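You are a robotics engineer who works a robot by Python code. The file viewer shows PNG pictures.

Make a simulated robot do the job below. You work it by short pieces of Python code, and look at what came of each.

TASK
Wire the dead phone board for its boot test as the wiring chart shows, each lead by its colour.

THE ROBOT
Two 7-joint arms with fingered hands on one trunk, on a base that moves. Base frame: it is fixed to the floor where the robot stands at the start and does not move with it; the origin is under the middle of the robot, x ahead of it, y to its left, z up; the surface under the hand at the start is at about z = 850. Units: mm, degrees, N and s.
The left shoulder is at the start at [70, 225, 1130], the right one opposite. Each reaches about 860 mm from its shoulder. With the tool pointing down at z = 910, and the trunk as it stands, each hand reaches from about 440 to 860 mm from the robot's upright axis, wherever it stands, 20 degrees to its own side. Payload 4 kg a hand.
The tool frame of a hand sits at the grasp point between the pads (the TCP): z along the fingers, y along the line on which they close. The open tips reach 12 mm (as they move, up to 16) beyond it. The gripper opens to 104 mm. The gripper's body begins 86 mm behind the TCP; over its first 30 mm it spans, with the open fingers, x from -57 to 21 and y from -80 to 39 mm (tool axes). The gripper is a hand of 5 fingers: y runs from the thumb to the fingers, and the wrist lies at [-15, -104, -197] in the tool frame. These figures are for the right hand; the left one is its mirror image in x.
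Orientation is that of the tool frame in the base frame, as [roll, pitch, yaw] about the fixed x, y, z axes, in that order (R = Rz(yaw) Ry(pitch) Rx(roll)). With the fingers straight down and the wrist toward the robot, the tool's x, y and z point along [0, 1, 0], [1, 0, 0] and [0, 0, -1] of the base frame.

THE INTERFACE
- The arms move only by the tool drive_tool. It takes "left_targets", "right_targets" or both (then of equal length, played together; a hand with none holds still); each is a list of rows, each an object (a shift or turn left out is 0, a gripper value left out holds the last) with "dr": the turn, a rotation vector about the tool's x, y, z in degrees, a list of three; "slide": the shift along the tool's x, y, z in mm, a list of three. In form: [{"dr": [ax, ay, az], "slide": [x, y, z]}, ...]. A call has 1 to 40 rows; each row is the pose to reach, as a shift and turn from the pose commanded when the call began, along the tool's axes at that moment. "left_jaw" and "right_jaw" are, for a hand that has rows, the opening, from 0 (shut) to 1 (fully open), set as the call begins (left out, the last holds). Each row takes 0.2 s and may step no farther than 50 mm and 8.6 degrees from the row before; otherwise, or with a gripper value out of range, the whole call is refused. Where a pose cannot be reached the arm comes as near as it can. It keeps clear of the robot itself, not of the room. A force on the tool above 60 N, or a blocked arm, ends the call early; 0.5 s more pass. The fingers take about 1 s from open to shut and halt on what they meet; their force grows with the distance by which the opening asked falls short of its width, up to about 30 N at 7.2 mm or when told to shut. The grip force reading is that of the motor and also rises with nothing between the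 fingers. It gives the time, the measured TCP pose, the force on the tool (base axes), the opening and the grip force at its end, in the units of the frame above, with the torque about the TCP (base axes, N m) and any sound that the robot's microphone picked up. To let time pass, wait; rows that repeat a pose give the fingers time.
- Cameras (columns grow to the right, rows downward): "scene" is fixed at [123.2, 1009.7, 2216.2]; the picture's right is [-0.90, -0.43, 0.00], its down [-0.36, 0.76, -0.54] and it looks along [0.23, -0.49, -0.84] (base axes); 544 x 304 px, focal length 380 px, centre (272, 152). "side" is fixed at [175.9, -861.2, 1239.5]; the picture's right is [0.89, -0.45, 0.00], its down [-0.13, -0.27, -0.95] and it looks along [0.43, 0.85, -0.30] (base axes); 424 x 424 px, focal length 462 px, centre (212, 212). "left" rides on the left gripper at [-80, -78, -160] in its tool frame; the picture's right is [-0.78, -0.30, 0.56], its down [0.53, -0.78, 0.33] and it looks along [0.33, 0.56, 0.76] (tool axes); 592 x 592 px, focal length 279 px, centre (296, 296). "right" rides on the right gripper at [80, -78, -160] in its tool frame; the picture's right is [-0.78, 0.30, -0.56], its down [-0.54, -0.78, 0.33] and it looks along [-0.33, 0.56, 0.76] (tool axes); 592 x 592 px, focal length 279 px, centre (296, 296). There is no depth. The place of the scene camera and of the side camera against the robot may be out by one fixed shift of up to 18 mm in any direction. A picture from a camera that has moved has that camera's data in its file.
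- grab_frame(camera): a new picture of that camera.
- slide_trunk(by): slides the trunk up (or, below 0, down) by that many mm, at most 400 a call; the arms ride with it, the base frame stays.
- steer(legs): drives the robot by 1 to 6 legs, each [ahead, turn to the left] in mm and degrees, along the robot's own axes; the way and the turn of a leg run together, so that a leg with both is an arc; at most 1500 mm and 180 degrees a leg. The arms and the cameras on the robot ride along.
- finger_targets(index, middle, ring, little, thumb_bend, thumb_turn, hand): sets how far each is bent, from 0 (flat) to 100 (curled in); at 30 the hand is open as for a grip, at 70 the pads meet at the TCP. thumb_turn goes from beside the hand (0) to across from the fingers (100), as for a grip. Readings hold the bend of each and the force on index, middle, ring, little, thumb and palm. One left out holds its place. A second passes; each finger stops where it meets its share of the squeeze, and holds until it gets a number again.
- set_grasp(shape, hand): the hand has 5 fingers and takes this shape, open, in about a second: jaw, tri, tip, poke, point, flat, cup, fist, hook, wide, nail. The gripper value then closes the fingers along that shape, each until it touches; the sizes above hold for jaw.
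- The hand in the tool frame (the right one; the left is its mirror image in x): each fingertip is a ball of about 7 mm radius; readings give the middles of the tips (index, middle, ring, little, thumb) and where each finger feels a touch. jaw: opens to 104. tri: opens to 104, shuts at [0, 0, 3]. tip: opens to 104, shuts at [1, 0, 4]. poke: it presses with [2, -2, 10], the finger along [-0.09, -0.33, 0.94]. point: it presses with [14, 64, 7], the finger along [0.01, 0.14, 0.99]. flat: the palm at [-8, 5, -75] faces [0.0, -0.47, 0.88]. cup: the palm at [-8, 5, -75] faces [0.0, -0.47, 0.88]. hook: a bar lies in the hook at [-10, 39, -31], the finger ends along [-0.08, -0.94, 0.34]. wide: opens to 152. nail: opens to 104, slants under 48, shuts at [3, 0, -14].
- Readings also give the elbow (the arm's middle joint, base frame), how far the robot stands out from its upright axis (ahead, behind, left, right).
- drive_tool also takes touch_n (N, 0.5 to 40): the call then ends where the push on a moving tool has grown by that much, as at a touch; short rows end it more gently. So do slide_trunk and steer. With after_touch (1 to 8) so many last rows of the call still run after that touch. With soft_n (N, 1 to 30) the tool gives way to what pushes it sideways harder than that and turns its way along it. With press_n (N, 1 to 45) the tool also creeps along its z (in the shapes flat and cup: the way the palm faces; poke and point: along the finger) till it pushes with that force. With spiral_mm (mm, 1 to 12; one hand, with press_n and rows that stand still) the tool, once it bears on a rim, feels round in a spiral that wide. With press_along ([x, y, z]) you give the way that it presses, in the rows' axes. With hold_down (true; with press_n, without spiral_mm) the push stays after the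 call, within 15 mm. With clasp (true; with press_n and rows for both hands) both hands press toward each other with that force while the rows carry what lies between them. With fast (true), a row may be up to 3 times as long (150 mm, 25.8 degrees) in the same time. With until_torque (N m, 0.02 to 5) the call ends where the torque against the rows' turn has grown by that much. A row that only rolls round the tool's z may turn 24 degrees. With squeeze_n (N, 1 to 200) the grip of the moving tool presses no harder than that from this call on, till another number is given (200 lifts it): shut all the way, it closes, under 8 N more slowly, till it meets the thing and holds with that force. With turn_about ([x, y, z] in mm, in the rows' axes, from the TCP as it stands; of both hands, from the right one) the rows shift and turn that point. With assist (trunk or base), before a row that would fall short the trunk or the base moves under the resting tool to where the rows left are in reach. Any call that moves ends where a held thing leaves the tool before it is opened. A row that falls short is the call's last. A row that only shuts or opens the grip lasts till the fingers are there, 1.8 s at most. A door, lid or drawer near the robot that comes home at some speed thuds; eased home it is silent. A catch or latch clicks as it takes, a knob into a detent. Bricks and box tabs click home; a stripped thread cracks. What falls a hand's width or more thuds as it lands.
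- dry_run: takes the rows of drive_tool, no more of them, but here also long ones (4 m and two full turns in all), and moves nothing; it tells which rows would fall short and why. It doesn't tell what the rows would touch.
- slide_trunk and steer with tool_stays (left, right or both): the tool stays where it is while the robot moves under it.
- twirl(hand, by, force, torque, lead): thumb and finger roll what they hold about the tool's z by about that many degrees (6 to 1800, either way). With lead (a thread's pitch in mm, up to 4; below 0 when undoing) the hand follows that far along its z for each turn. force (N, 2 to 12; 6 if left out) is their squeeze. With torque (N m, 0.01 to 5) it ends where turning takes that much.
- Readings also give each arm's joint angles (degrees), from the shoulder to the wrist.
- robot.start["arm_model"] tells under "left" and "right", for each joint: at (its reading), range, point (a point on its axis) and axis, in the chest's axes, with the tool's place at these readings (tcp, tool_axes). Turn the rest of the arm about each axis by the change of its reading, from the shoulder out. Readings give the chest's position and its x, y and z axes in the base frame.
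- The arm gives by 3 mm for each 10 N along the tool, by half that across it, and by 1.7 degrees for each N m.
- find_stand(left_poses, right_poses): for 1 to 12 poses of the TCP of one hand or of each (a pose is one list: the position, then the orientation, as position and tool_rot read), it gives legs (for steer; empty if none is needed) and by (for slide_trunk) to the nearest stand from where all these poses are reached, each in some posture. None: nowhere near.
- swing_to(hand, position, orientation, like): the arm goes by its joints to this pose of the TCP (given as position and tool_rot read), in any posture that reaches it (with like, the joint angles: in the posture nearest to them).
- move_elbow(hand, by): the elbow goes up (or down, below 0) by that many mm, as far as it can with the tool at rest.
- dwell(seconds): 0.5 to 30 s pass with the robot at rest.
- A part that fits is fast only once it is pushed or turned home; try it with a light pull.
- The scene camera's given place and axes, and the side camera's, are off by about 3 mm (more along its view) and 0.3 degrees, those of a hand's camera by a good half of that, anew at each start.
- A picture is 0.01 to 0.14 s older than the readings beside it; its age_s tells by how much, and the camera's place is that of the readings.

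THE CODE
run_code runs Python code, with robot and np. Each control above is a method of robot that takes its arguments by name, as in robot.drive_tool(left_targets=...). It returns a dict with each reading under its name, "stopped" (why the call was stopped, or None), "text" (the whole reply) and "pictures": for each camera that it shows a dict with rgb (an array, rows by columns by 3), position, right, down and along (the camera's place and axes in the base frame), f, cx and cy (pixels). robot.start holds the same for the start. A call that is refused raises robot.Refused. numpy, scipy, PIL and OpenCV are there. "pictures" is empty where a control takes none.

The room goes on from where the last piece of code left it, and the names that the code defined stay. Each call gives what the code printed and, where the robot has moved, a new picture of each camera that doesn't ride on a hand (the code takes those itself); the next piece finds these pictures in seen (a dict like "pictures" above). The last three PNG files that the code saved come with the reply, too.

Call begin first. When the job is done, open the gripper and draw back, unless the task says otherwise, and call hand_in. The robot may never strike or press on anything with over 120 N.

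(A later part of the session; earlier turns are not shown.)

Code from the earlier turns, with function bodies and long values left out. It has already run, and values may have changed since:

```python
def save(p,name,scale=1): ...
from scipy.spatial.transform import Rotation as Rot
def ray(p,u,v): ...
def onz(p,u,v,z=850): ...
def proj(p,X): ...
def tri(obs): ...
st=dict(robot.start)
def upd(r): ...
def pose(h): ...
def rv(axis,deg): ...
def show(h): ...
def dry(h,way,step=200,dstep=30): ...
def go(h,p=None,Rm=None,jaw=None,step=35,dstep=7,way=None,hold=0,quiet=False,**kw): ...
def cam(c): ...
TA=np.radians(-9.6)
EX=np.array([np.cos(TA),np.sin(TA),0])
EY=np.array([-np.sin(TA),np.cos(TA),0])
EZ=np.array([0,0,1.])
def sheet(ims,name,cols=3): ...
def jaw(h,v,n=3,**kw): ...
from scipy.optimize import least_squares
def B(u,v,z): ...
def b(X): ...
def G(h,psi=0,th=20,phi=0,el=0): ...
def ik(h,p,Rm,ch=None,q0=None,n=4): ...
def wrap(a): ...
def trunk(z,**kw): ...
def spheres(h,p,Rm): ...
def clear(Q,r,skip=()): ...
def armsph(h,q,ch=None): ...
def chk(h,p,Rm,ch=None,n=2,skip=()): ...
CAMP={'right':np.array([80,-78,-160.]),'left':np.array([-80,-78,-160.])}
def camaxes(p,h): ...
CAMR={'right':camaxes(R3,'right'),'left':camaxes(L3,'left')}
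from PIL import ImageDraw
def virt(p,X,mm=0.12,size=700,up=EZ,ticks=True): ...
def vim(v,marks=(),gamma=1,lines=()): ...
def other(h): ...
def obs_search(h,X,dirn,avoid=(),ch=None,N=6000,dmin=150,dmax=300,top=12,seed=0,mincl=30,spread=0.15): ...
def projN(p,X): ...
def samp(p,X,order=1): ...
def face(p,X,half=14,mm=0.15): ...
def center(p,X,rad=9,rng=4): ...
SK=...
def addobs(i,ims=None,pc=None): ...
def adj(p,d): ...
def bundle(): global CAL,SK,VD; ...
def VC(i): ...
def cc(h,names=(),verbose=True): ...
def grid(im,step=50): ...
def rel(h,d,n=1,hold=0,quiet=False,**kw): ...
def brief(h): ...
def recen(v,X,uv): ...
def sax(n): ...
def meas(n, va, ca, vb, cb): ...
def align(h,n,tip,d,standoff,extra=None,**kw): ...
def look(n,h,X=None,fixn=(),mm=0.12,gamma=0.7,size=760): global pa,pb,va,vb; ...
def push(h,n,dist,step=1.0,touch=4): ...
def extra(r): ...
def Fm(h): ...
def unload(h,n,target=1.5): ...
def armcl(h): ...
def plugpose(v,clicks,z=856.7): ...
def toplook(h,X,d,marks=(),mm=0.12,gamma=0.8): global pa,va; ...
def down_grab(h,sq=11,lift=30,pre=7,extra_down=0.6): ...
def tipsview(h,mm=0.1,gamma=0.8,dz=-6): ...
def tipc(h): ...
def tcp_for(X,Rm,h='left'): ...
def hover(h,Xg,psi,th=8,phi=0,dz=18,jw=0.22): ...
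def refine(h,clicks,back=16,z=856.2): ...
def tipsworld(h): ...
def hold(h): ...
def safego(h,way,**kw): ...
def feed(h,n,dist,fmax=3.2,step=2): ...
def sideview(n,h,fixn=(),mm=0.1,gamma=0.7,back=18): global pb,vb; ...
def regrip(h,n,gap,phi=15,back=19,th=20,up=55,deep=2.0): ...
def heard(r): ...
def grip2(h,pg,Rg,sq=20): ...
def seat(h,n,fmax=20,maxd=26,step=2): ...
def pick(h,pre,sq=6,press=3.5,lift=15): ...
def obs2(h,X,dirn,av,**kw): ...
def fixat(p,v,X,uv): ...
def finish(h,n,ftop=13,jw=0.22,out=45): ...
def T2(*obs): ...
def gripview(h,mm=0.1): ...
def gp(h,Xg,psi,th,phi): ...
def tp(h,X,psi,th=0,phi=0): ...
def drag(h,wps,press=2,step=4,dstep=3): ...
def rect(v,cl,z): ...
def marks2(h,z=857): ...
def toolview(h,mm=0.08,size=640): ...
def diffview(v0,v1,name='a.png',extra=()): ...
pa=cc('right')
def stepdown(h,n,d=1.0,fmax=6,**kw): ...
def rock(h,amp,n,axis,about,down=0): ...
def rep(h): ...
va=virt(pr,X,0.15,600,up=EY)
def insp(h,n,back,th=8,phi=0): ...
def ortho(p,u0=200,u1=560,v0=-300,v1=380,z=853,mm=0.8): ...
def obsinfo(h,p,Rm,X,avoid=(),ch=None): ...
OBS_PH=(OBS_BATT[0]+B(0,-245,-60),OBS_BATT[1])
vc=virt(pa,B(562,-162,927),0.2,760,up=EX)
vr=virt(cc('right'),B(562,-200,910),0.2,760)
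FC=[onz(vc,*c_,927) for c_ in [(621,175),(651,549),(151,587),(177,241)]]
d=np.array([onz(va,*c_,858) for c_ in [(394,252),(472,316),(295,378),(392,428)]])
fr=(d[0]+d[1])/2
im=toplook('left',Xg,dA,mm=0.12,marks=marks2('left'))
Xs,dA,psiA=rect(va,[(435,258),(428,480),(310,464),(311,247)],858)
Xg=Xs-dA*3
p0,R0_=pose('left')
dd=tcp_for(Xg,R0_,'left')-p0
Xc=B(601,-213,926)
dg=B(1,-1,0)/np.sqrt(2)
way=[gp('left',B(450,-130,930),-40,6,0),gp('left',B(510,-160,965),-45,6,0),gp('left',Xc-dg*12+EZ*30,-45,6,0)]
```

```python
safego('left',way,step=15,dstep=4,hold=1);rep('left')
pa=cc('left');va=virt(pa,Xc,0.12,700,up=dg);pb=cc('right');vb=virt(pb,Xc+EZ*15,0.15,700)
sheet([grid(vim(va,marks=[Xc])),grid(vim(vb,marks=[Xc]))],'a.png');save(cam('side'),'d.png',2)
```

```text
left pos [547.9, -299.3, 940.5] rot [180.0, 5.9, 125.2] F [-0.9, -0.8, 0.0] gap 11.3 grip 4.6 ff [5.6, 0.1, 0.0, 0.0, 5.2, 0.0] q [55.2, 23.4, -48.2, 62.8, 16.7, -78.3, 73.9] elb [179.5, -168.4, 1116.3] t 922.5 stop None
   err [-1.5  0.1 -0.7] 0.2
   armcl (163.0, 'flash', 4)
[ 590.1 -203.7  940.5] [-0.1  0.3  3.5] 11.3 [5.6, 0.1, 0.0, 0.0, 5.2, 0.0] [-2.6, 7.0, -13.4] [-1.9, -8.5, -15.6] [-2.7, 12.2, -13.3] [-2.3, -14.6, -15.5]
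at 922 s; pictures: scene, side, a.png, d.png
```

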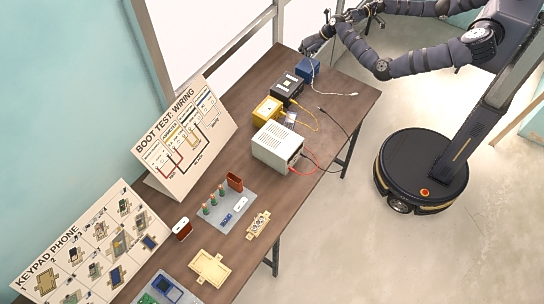

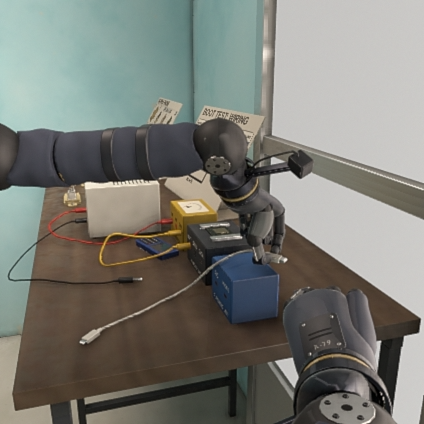

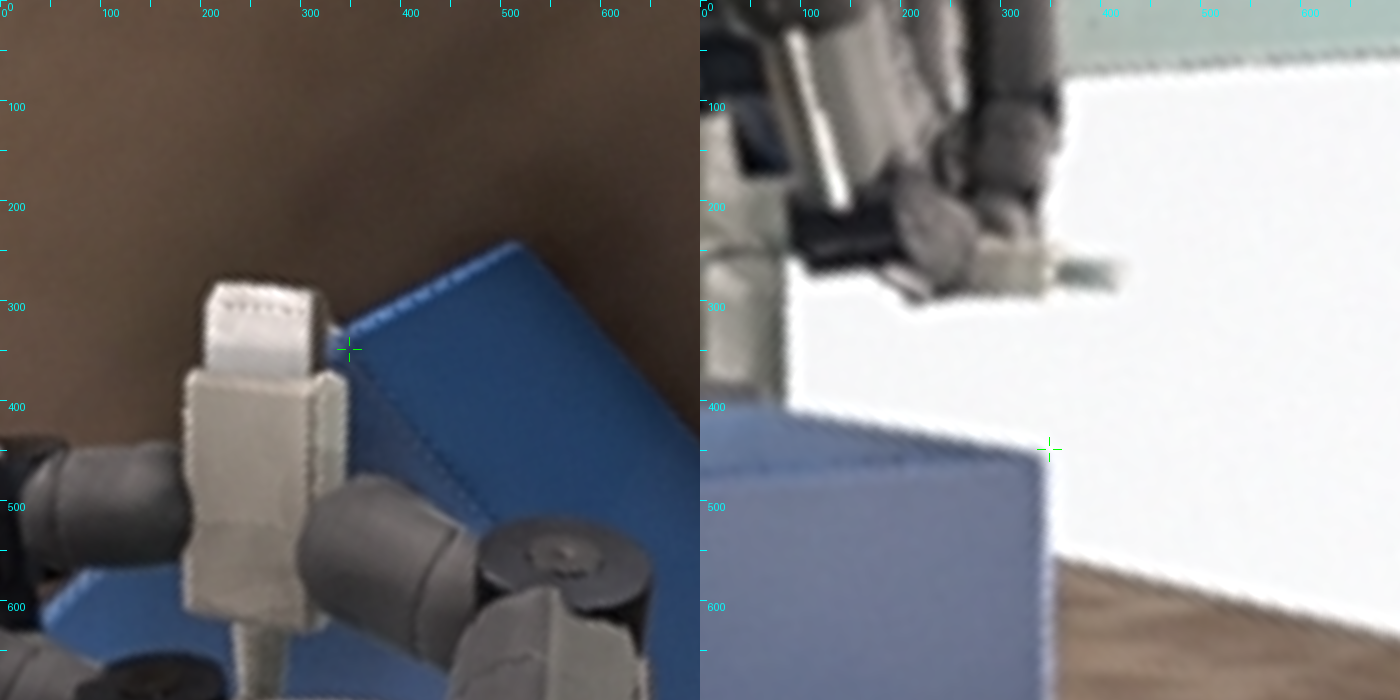

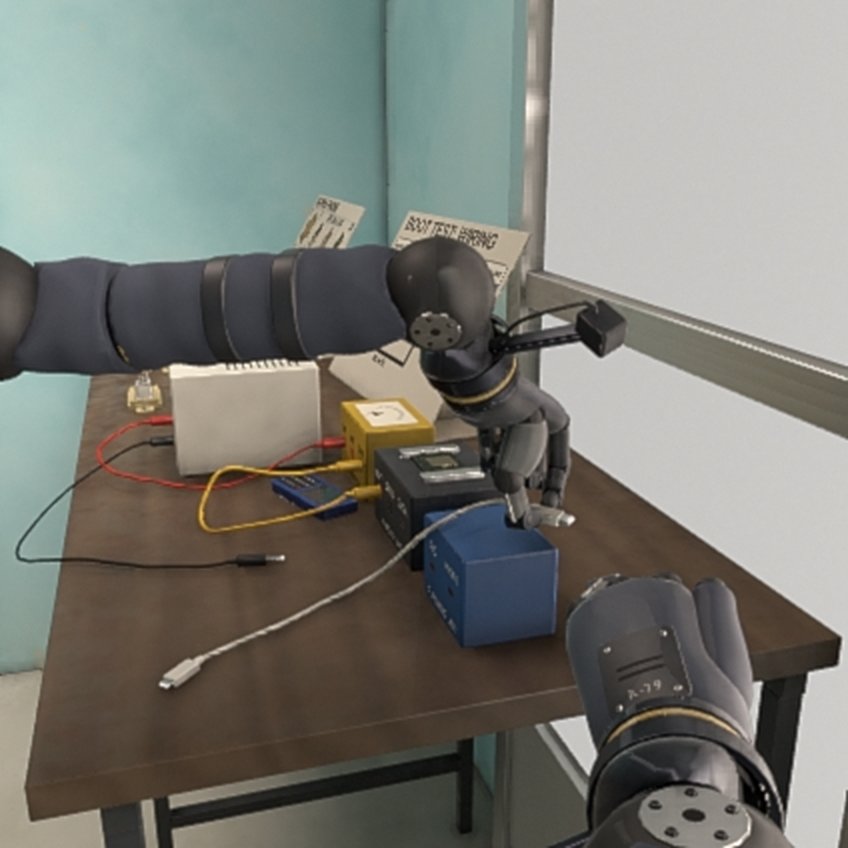

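```python
Xc2,e=tri([(va,334,330),(vb,346,457)]);print(b(Xc2),e)
def deepen1(h,Xc2,dout,psi,th=6,d_in=2.3):
    ft=np.array(st[h+'_fingertips']);mid=(ft[0]+ft[4])/2
    Rg=G(h,psi,th,0);Xp=Xc2-dout*d_in+EZ*7;pg=Xp-Rg@mid
    go(h,pg+[0,0,7],Rg,step=6,hold=2,quiet=True);brief(h)
    e=pg+[0,0,7]-pose(h)[0];print('res',b(e))
    if np.linalg.norm(e[:2])>0.8: rel(h,[e[0]*0.7,e[1]*0.7,0],1,hold=1,quiet=True)
    r=rel(h,[0,0,-12],12,touch_n=1.2);print('tips above top',(pose(h)[0]+pose(h)[1]@mid-Xc2)[2].round(1));rep(h)
    return Xp
Xp=deepen1('left',Xc2,dg,-45)
sheet([grid(vim(toolview('left',0.1,700))),grid(vim(virt(cc('right'),Xp,0.12,700)))],'a.png')
```

```text
[ 603.  -211.4  924.3] [[1.7, 11.9], [9.5, 1.4]]
left pos [ 601.6 -208.9  925.1] F [ 0.5 -0.5  0.2] M [0.0, -0.02, 0.02] gap 11.3 grip 5.4 ff [5.6, 0.1, 0.0, 0.0, 5.3, 0.1] t 923.7 stop None
res [ 0.   0.6 -1.4]
left pos [ 602.8 -208.2  918.5] F [-0.7  0.4  1.1] M [-0.02, 0.0, -0.03] gap 11.4 grip 5.5 ff [5.8, 0.0, 0.1, 0.0, 5.6, 0.0] t 926.2 stop stopped in row 10 (left hand): the force on the tool changed by as much as was asked; the commanded pose now lies on the row's line, as far along as the tool got
tips above top 8.8
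[ 602.8 -208.2  918.5] [-0.2  0.5  0.1] 11.4 [5.8, 0.0, 0.1, 0.0, 5.6, 0.0] [-3.0, 7.2, -13.3] [-2.4, -9.8, -15.5] [-2.7, 12.2, -13.3] [-2.3, -14.6, -15.5]
at 926 s; pictures: scene, side, a.png
```

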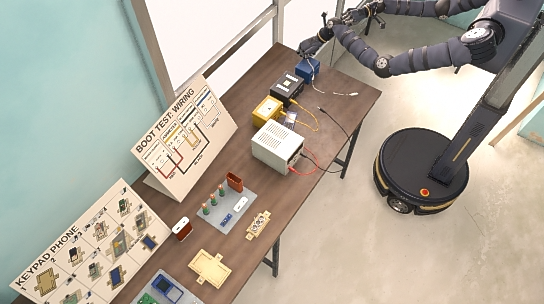

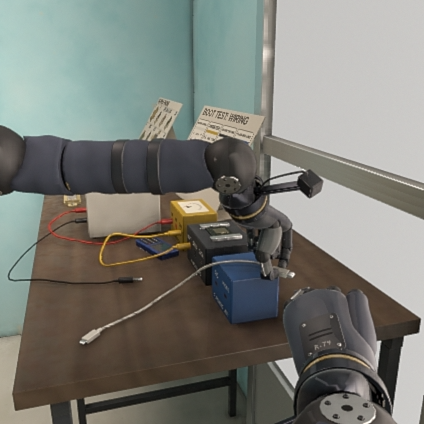

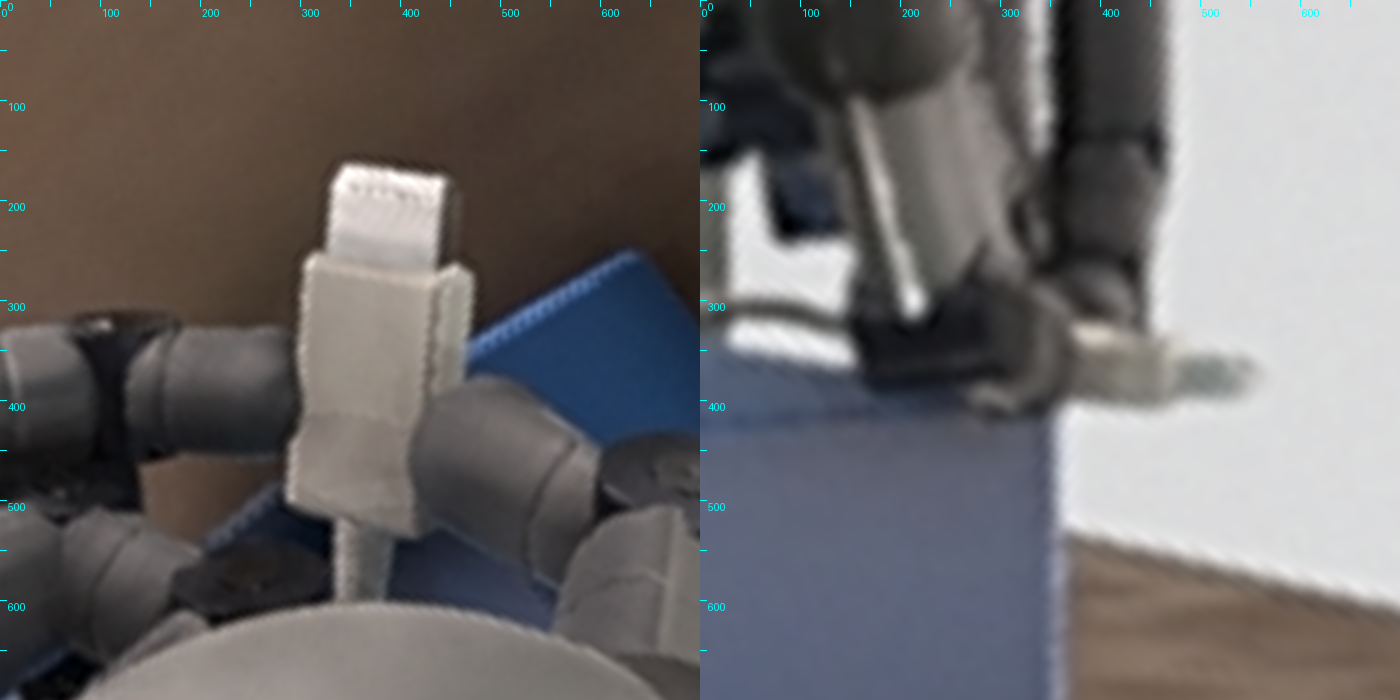

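```python
jaw('left',0.0,5,squeeze_n=1);rep('left')
stepdown('left',3,fmax=3.5)
sheet([grid(vim(toolview('left',0.1,700))),grid(vim(virt(cc('right'),Xp,0.12,700)))],'a.png')
```

```text
[ 603.  -208.2  918.5] [0.  0.2 0.5] 12.9 [2.0, 0.2, 0.1, 0.0, 1.6, 0.1] [-2.7, 6.0, -13.9] [-1.2, -10.5, -15.1] [-2.7, 12.2, -13.3] [-2.2, -16.6, -15.7]
[ 603.  -208.   918.2] [0.  0.2 1.2] 12.8 [1.8, 0.0, 0.1, 0.0, 1.5, 0.1] [-3.0, 6.3, -13.6] [-2.4, -9.4, -14.7] 
[ 600.7 -209.   916.2] [ 0.3 -0.5  2. ] 12.9 [1.9, 0.1, 0.1, 0.1, 1.7, 0.0] [-3.3, 6.4, -14.0] [-1.9, -9.6, -15.2] 
[ 600.7 -209.1  915.9] [ 0.1 -0.3  2.4] 12.5 [1.7, 0.1, 0.0, 0.1, 1.9, 0.0] [-2.1, 6.1, -13.7] [-1.5, -10.6, -15.2]
at 930 s; pictures: scene, side, a.png
```

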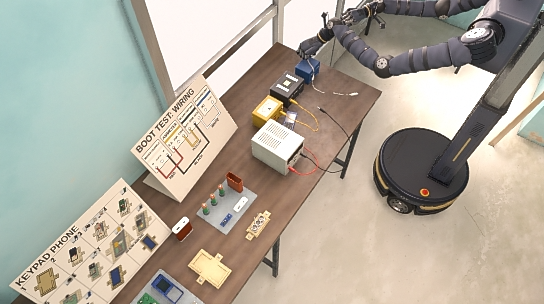

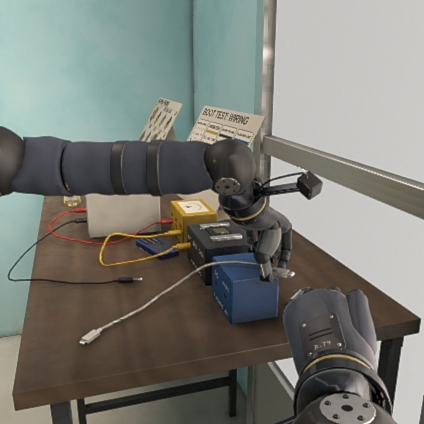

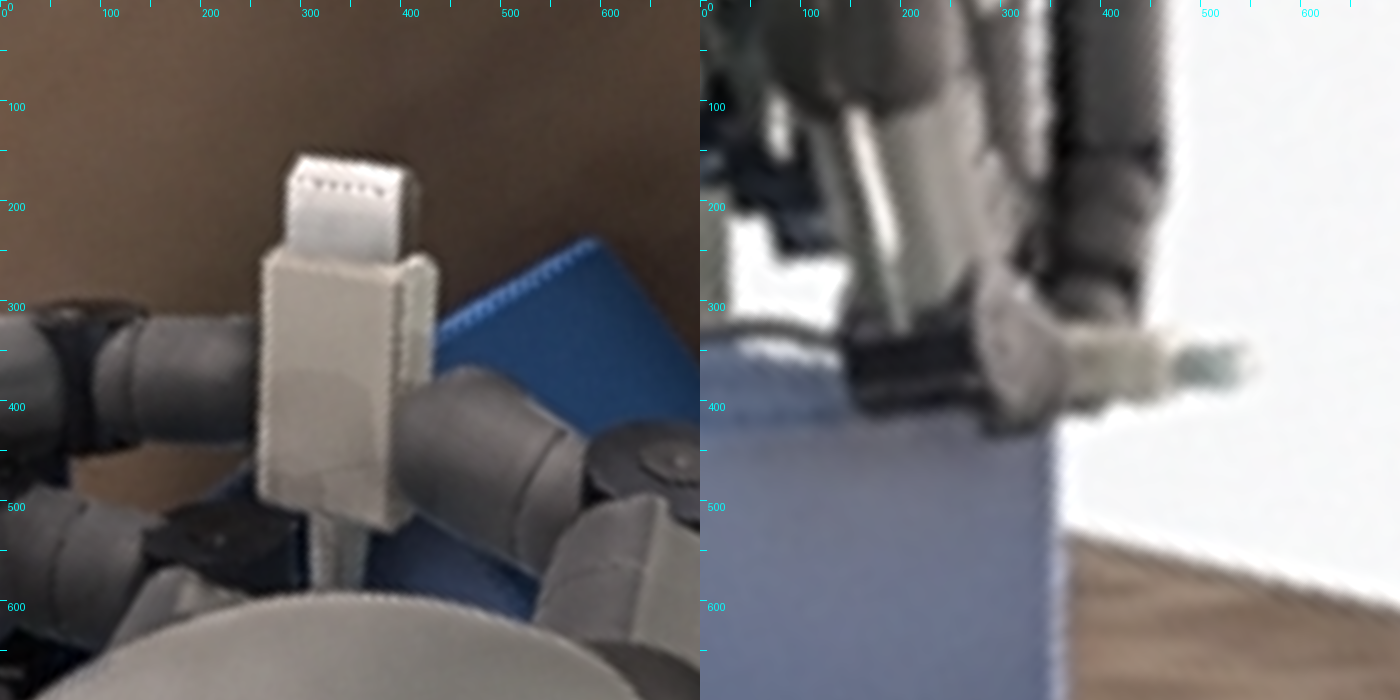

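```python
stepdown('left',2,d=0.8,fmax=4)
sheet([grid(vim(toolview('left',0.1,700))),grid(vim(virt(cc('right'),Xp,0.12,700)))],'a.png')
```

```text
[ 602.  -208.5  914.9] [ 0.4 -0.1  2. ] 12.5 [1.8, 0.0, 0.1, 0.0, 1.8, 0.1] [-3.4, 5.1, -14.5] [-1.9, -10.3, -14.7] 
[ 602.  -208.5  914.5] [-0.  -0.2  2.4] 12.5 [1.7, 0.0, 0.0, 0.0, 1.8, 0.1] [-3.1, 5.9, -13.6] [-1.9, -8.9, -15.0]
at 932 s; pictures: scene, side, a.png
```

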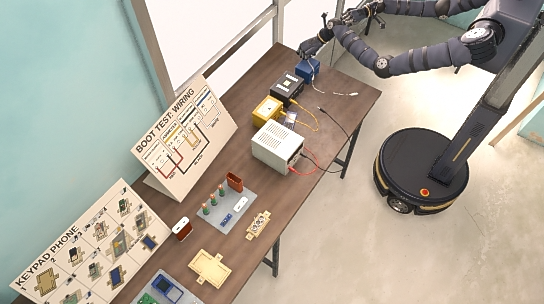

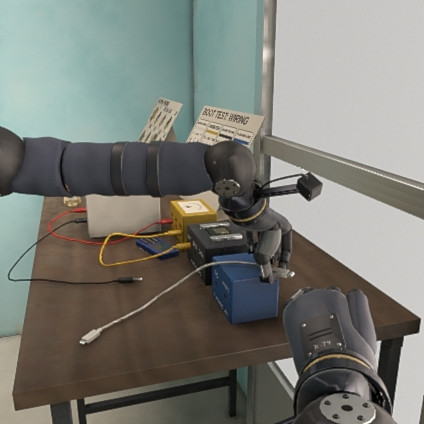

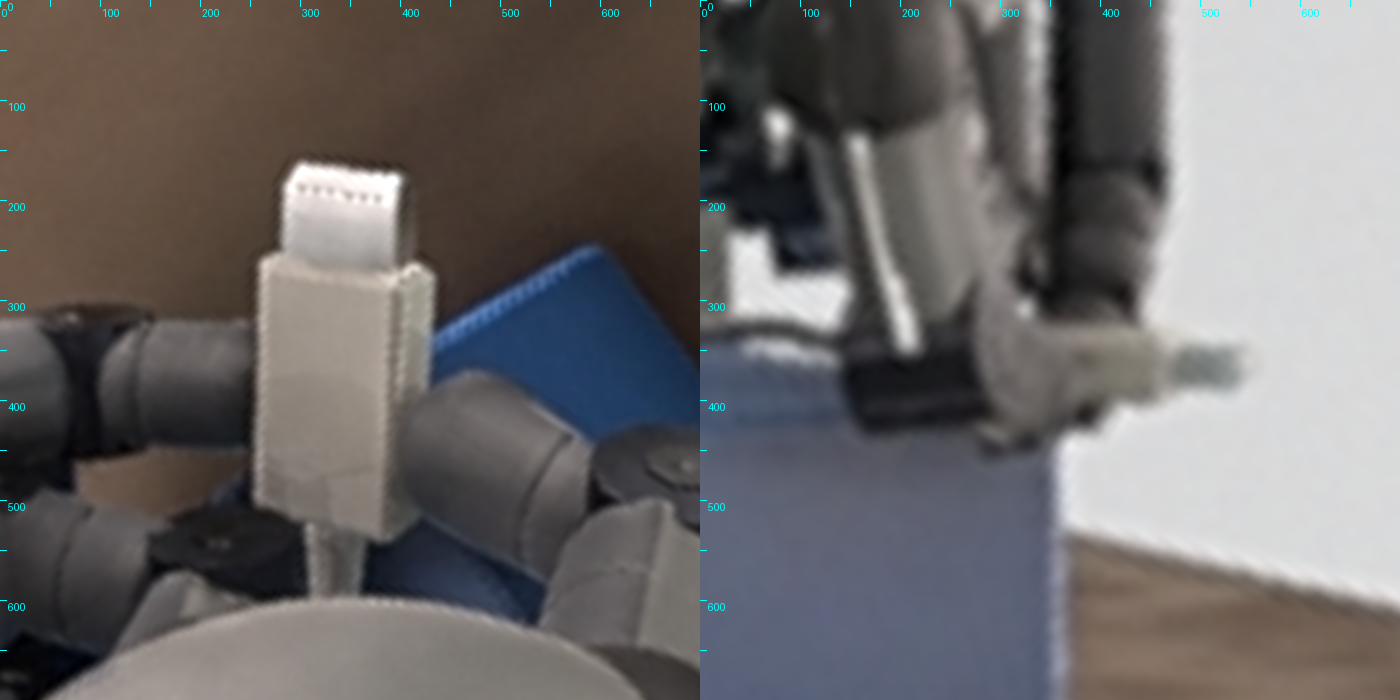

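```python
jaw('left',0.0,5,squeeze_n=6);rep('left')
rel('left',[0,0,3],2,hold=1,quiet=True)
jaw('left',0.0,5,squeeze_n=14);rep('left')
rel('left',[0,0,5],2,hold=2,quiet=True);rep('left')
i1=grid(vim(toolview('left',0.1,700)));i2=grid(vim(virt(cc('right'),Xp,0.12,700)))
way=[gp('left',Xc2-dg*10+EZ*35,-45,6,0),gp('left',B(490,-175,962),-20,6,0),gp('left',B(445,-185,945),0,6,0),insp('left','PHONE',80,6)]
safego('left',way,step=15,dstep=4,hold=2);rep('left')
safego('right',[OBS_PH],step=15,hold=2)
sheet([i1,i2],'b.png')
look('PHONE','left',X=SK['PHONE']-EX*35,mm=0.16)
```

```text
[ 601.8 -208.9  914.4] [-0.4 -0.1  2.2] 10.8 [6.5, 0.0, 0.0, 0.0, 7.3, 0.0] [-2.5, 7.4, -13.6] [-1.6, -9.5, -14.9] [-3.0, 10.7, -14.0] [-2.1, -15.1, -15.0]
[ 600.8 -208.7  916.4] [-0.1  0.  -0.1] 8.4 [13.7, 0.1, 0.0, 0.1, 13.6, 0.0] [-3.5, 7.2, -12.7] [-2.2, -9.0, -15.0] [-3.2, 11.1, -12.5] [-2.4, -13.5, -14.6]
[ 601.8 -207.2  921.3] [-0.5  0.4  0.1] 8.4 [13.6, 0.0, 0.0, 0.0, 13.5, 0.1] [-3.3, 6.8, -12.0] [-1.2, -9.7, -15.1] [-3.2, 11.1, -12.5] [-2.4, -13.5, -14.6]
left pos [406.3, -257.9, 873.8] rot [-179.7, 6.3, 170.1] F [0.9, 0.4, 0.4] gap 8.3 grip 13.8 ff [13.6, 0.1, 0.0, 0.0, 13.5, 0.0] q [47.2, 31.0, -61.2, 81.2, 22.2, -107.1, 129.0] elb [145.1, -125.3, 1093.7] t 939.8 stop None
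   err [ 0.5 -1.6 -0.1] 0.5
   armcl (146.1, 'flash', 4)
[ 443.6 -186.5  873.8] [ 0.5  0.1 -0.2] 8.3 [13.6, 0.1, 0.0, 0.0, 13.5, 0.0] [-2.9, 6.4, -12.5] [-1.7, -9.7, -14.5] [-3.2, 11.1, -12.5] [-2.4, -13.5, -14.6]
right pos [486.2, -437.5, 919.7] rot [134.1, 24.9, 145.1] F [-1.3, 0.1, -0.5] gap 23.2 grip 0.1 ff [0.1, 0.0, 0.0, 0.1, 0.0, 0.1] q [42.1, -2.5, -38.4, 43.8, 115.0, -33.4, -121.4] elb [63.0, -693.4, 1049.4] t 942.1 stop None
   err [-0.1  1.2 -1.5] 0.2
   armcl (236.6, 'table', 4)
socket px [379.5 157.6] [578.4 367.7]
at 942 s; pictures: scene, side, b.png, a.png
```

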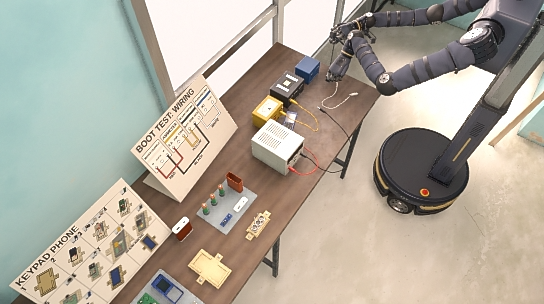

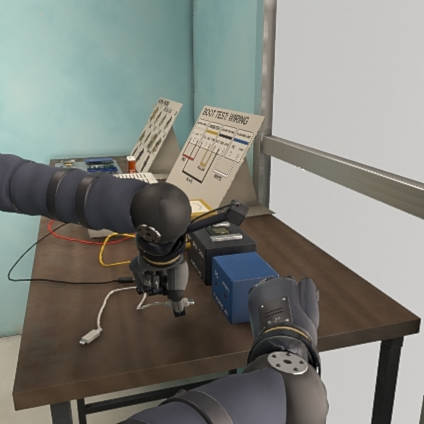

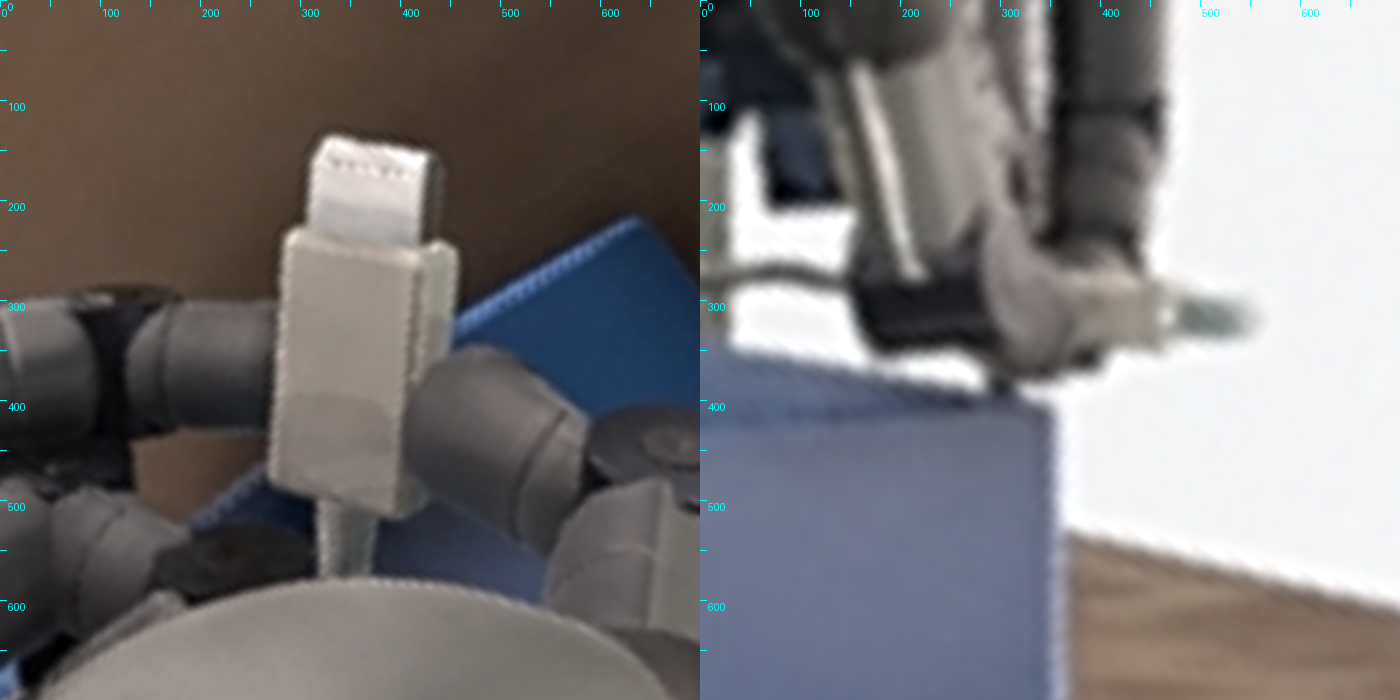

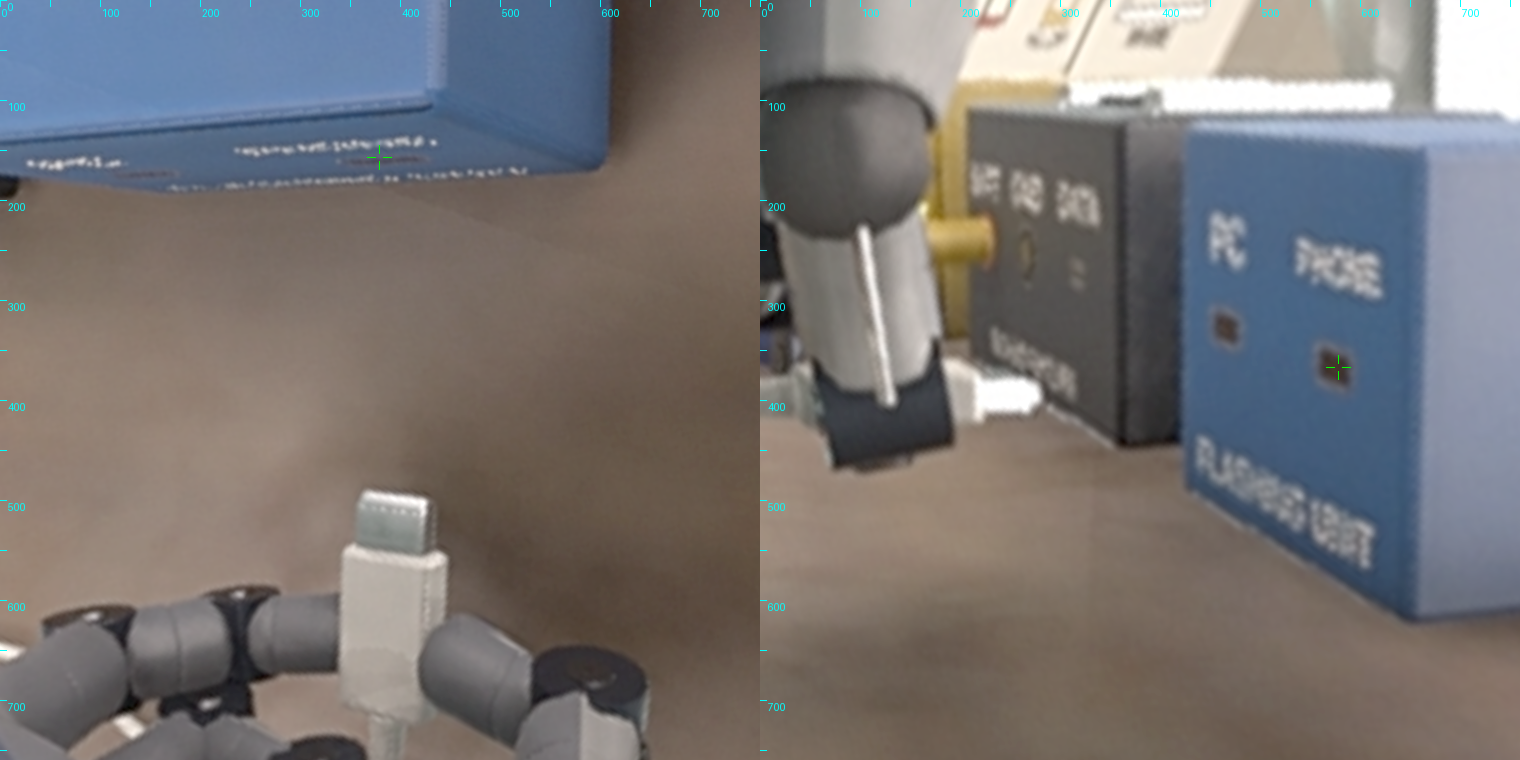

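```python
PL={'A':dict(shell=(9.5,12,4.5),body=(26.5,16,8),sock=(12.8,5.3)),'C':dict(shell=(7,8.3,2.5),body=(25,13,6.5),sock=(9.1,3.2))}
def boxlines(T,Rm,x0,x1,w,t):
    V=[T+Rm@np.array([x,y*w/2,z*t/2]) for x in (x0,x1) for y in(-1,1) for z in(-1,1)]
    E=[(0,1),(0,2),(1,3),(2,3),(4,5),(4,6),(5,7),(6,7),(0,4),(1,5),(2,6),(3,7)];return [(V[i],V[j]) for i,j in E]
def pluglines(k,T,Rm):
    s,bd=PL[k]['shell'],PL[k]['body'];return boxlines(T,Rm,0,-s[0],s[1],s[2])+boxlines(T,Rm,-s[0],-s[0]-bd[0],bd[1],bd[2])
def socklines(k,S):
    w,t=PL[k]['sock'];V=[S+EY*y*w/2+EZ*z*t/2 for y,z in((-1,-1),(1,-1),(1,1),(-1,1))];return [(V[i],V[i-1]) for i in range(4)]
def PR(yaw,pitch,roll): return rv(EZ,np.degrees(TA)+yaw)@rv([0,1,0],-pitch)@rv([1,0,0],roll)
def over(v,lines,gamma=0.9,col=(255,0,0)):
    im=vim(v,gamma=gamma);D=ImageDraw.Draw(im)
    for a,c in lines:
        A,C=proj(v,a),proj(v,c);n=int(np.linalg.norm(A-C)/5)+1
        for t in np.linspace(0,1,n+1): q=A+(C-A)*t;D.point(tuple(q),fill=col);D.point((q[0]+1,q[1]),fill=col)
    return grid(im)
p0,R0_=pose('left');Xm=p0+R0_@tipc('left')+EX*12
va=virt(pa,Xm,0.065,760,up=EX);vb=virt(pb,Xm+EX*5,0.065,760)
vs=virt(pb,SK['PHONE'],0.065,760);vsa=virt(pa,SK['PHONE'],0.065,760,up=EX)
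sheet([grid(vim(va)),grid(vim(vb,gamma=1.3)),over(vsa,socklines('A',SK['PHONE'])),over(vs,socklines('A',SK['PHONE']))],'a.png',cols=2)
```

```text
at 942 s; pictures: a.png
```

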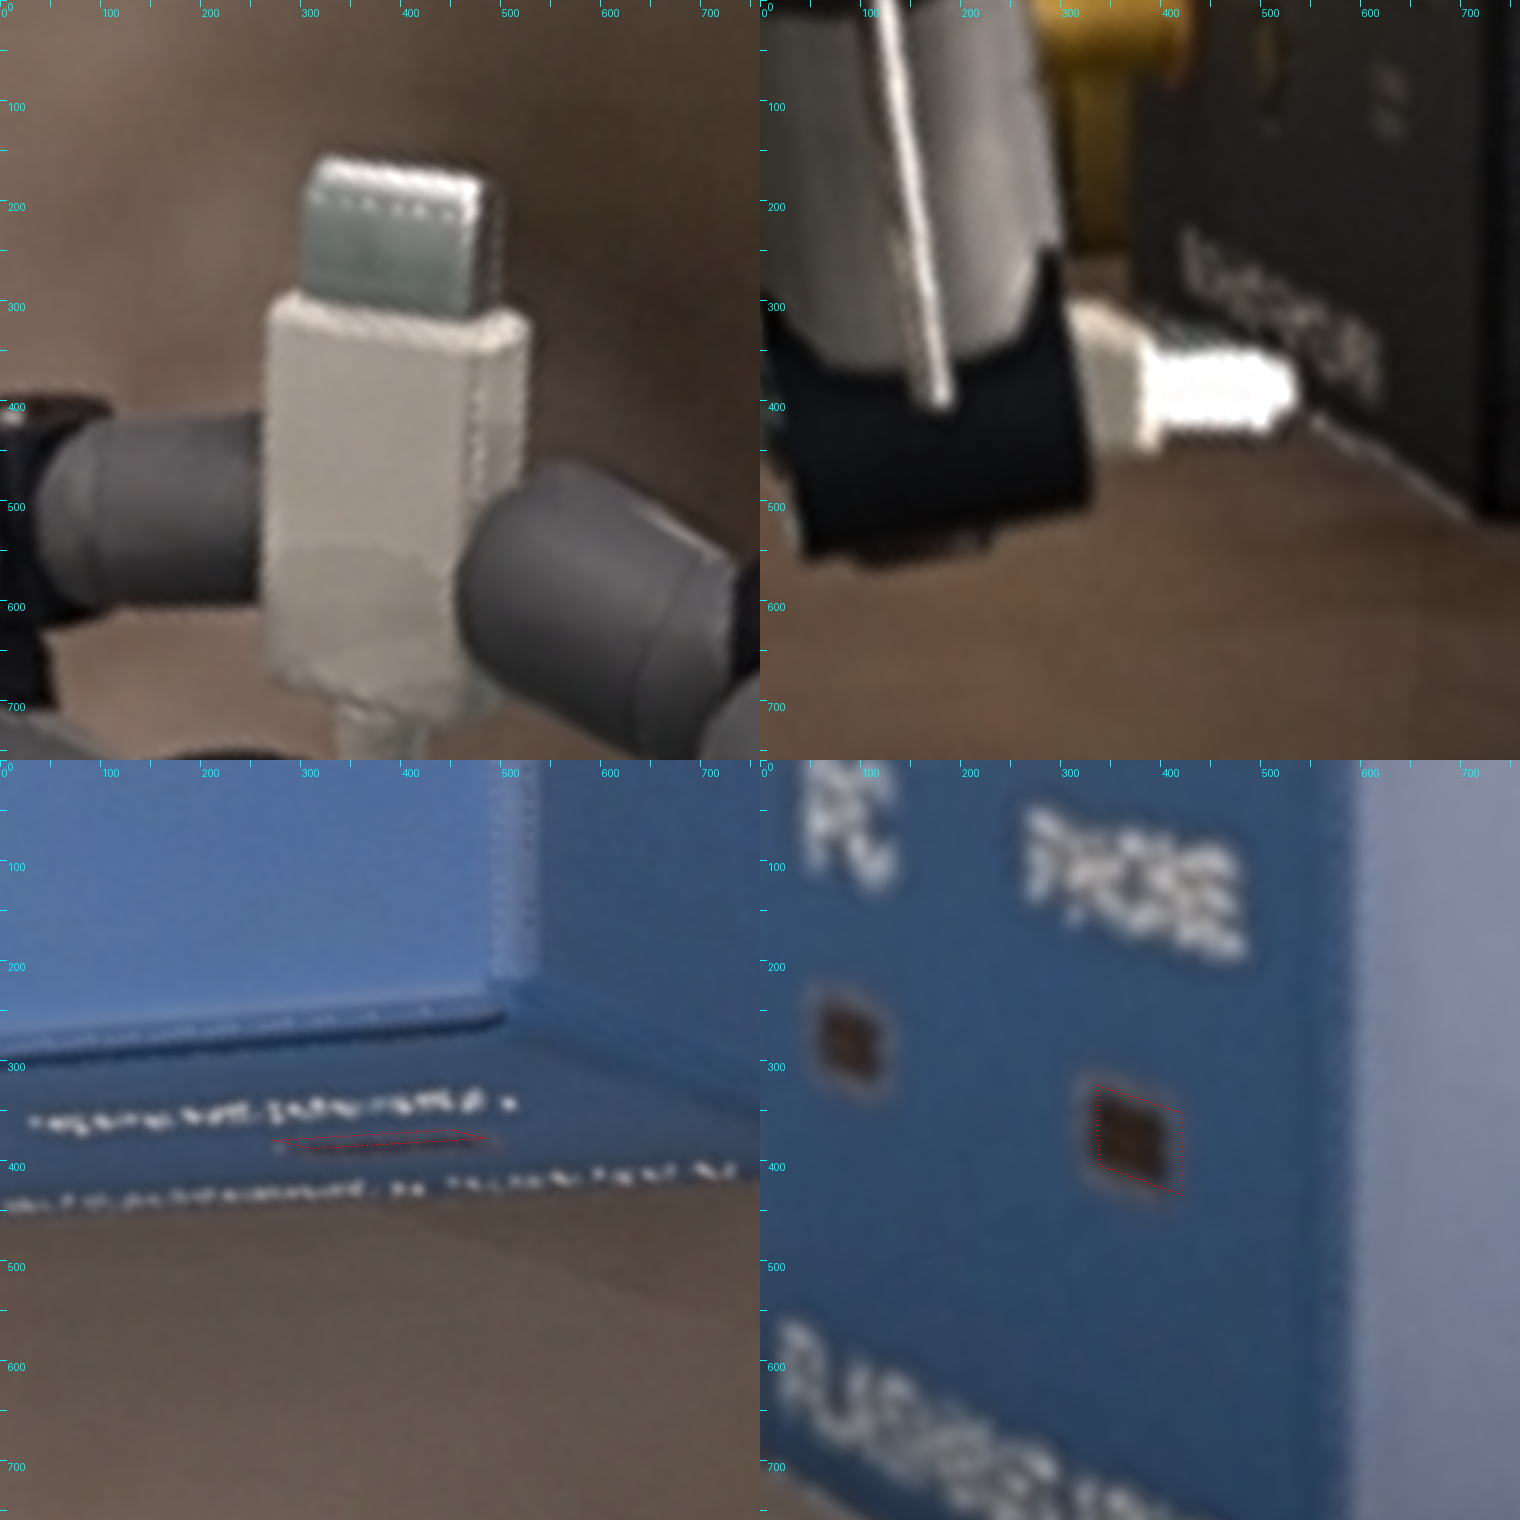

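```python
def corner(k,name):
    s,bd=PL[k]['shell'],PL[k]['body'];part,fb,lr,tb=name
    x={'sf':0,'sb':-s[0],'bf':-s[0],'bb':-s[0]-bd[0]}[part+fb];w,t=(s[1],s[2]) if part=='s' else (bd[1],bd[2])
    return np.array([x,{'l':w/2,'r':-w/2,'c':0}[lr],{'t':t/2,'b':-t/2,'c':0}[tb]])
def refix(v,p,vs_,n,uv):
    # rotate the virtual view v so that the socket seen at uv in vs_ lies on SK[n]
    o,d=ray(vs_,*uv);t=SK[n]-o;t/=np.linalg.norm(t);M=Rot.from_rotvec(np.cross(d,t)).as_matrix();q=dict(v)
    for k in('right','down','along'): q[k]=M@np.array(v[k])
    return q
def fitplug(k,n,obs,prior=(0,0,0),sig=(6,6,3)):
    def f(x):
        T=SK[n]+B(*x[:3]);Rm=PR(*x[3:]);r=[]
        for v,cl,w in obs:
            for nm,uv in cl.items(): r+=list((proj(v,T+Rm@corner(k,nm))-uv)/w)
        return np.r_[r,(x[3:]-np.array(prior))/np.array(sig)]
    r=least_squares(f,[-40,0,0,0,0,0]);x=r.x
    print('tip-socket',x[:3].round(2).tolist(),'yaw,pitch,roll',x[3:].round(1).tolist(),'rms',np.sqrt(np.mean(r.fun**2)).round(2));return SK[n]+B(*x[:3]),PR(*x[3:]),x
va2=refix(va,pa,vsa,'PHONE',(385,384));vb2=refix(vb,pb,vs,'PHONE',(368,380))
T,RP,x=fitplug('A','PHONE',[(va2,dict(bflt=(266,322),bfrt=(478,348),bblt=(261,688),bbrt=(452,728),bfrb=(531,319),sflt=(305,190),sfrt=(470,210),sflb=(328,156)),4),
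                            (vb2,dict(sfrt=(530,354),sfrb=(528,430),bfrt=(388,340),bfrb=(388,457),bflt=(322,297)),7)])
sheet([over(va2,pluglines('A',T,RP)),over(vb2,pluglines('A',T,RP),gamma=1.2)],'a.png')
```

```text
tip-socket [-53.77, -2.43, 0.32] yaw,pitch,roll [-3.2, 3.9, -0.3] rms 1.7
at 942 s; pictures: a.png
```

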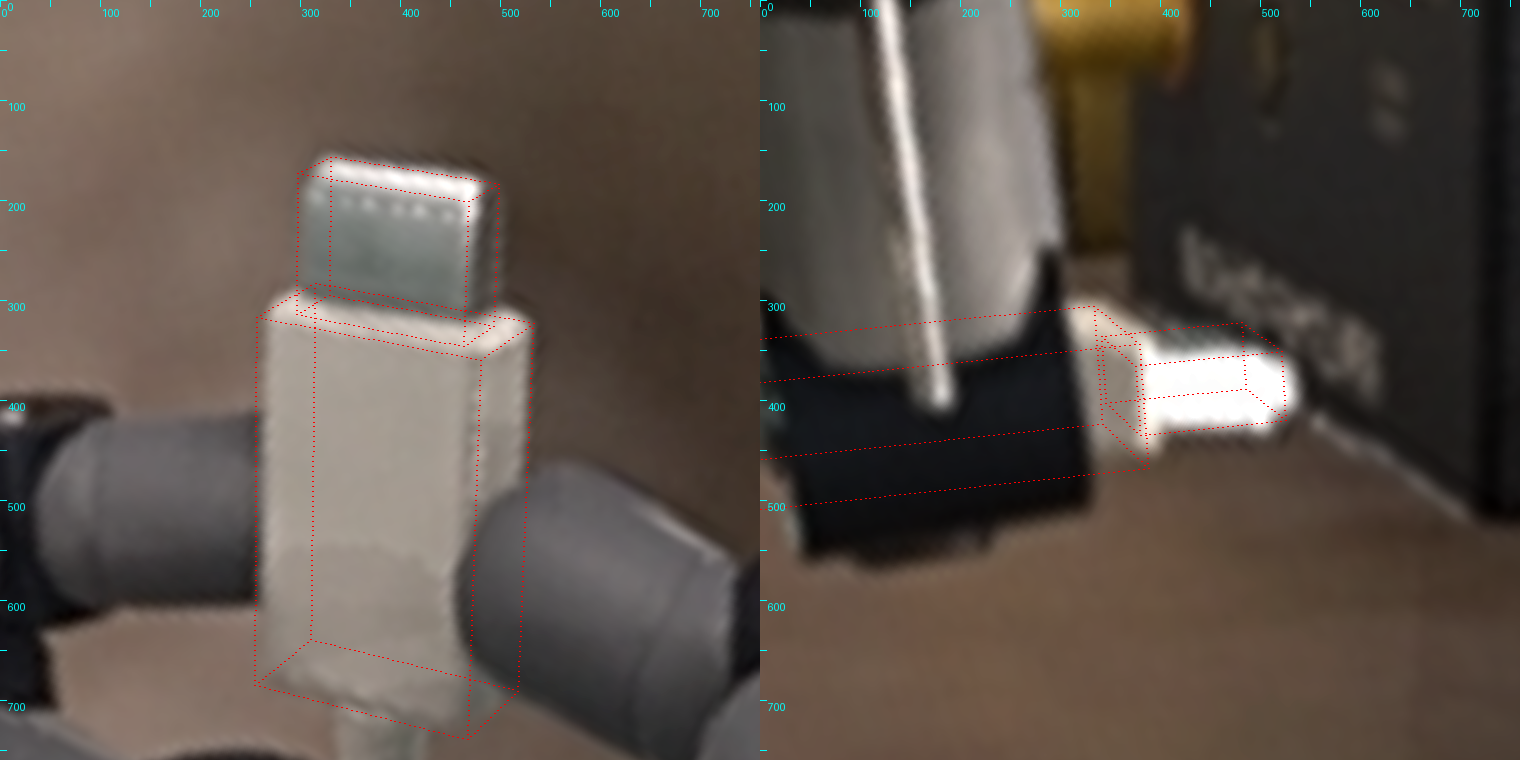

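```python
def obs2(X,avoid,seedpose,off=(12,24),el=(3,14),N=6000,mincl=30,seed=0,top=14,sp=(70,25),h='right',pts=()):
    rs=np.random.RandomState(seed);av=[spheres(other(h),*a) for a in avoid]
    for a in avoid:
        k=ik(other(h),*a,None,q0=np.array(st[other(h)+'_joint angles']),n=1);av.append(armsph(other(h),k['q'],None))
    AQ=np.vstack([a[0] for a in av]);AR=np.concatenate([a[1] for a in av]);c=[]
    for i in range(N):
        o=np.radians(rs.uniform(*off));e=np.radians(rs.uniform(*el));dist=rs.uniform(120,270)
        C=X+dist*B(-np.sin(o)*np.cos(e),-np.cos(o)*np.cos(e),np.sin(e))
        Rm=Rot.from_rotvec(np.radians(rs.randn(3)*sp[1])).as_matrix()@seedpose[1];p=C-Rm@CAMP[h]
        ok=True
        for Y in (X,)+tuple(pts):
            t=CAMR[h].T@Rm.T@(Y-C)
            if t[2]<=0 or not(-275<279*t[0]/t[2]<-70 and -275<279*t[1]/t[2]<230): ok=False;break
        if not ok: continue
        t=CAMR[h].T@Rm.T@(X-C);ca=t[2]/np.linalg.norm(t);res=dist/279*ca**1.5
        if res>0.75: continue
        Q,r=spheres(h,p,Rm);cl=min(clear(Q,r)[0],(np.linalg.norm(Q[:,None]-AQ[None],axis=2)-r[:,None]-AR[None]).min())
        if cl<mincl: continue
        c.append((res,p,Rm,cl,C))
    c.sort(key=lambda x:x[0]);out=[];print(len(c))
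    for res,p,Rm,cl,C in c[:top]:
        k=ik(h,p,Rm,None,q0=np.array(st[h+'_joint angles']),n=1)
        if k['err']>1 or k['margin']<10: continue
        Q,r=armsph(h,k['q'],None);ac=min(clear(Q,r)[0],(np.linalg.norm(Q[:,None]-AQ[None],axis=2)-r[:,None]-AR[None]).min())
        if ac<mincl: continue
        print(len(out),round(res,2),'tcp',b(p),'cam',b(C),'cl',round(cl),round(ac),k['q'],k['margin']);out.append((p,Rm))
    return out
av=[insp('left','PHONE',80,6),insp('left','PHONE',14,6)]
c=obs2(SK['PHONE'],av,OBS_PH,pts=(SK['PHONE']-EX*70,),N=12000,top=25)
```

```text
105
0 0.65 tcp [ 606.5 -333.2  948.8] cam [ 430.7 -417.9  946.7] cl 41 103 [  47.  -12.  -29.   34.  110.  -25. -136.] 11
at 942 s; pictures: none, as the robot has not moved
```

```python
OBS_PH2=c[0]
safego('right',[OBS_PH2],step=10,dstep=3,hold=2)
def look2(n,h,k,X=None,mm=0.075,mms=0.06,gamma=0.9):
    global pa,pb,va,vb,vsa,vs
    pa=cc(h);pb=cc(other(h));p0,R0_=pose(h);Xm=p0+R0_@tipc(h)+EX*6 if X is None else X
    va=virt(pa,Xm,mm,760,up=EX);vb=virt(pb,Xm,mm*1.2,760);vs=virt(pb,SK[n],mms,760);vsa=virt(pa,SK[n],mms*1.3,760,up=EX)
    sheet([grid(vim(va,gamma=gamma)),grid(vim(vb,gamma=gamma)),over(vsa,socklines(k,SK[n]),gamma),over(vs,socklines(k,SK[n]),gamma)],'a.png',cols=2)
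look2('PHONE','left','A')
```

```text
right pos [543.8, -431.3, 950.3] rot [133.9, 35.6, 135.5] F [-0.2, 0.7, 0.0] gap 23.2 grip 0.1 ff [0.0, 0.0, 0.0, 0.0, 0.0, 0.0] q [49.0, -8.0, -42.1, 35.0, 127.1, -21.1, -139.4] elb [89.8, -669.4, 1079.5] t 944.1 stop None
   err [ 1.4 -1.7  1.5] 0.5
   armcl (214.8, 'table', 4)
at 944 s; pictures: scene, side, a.png
```

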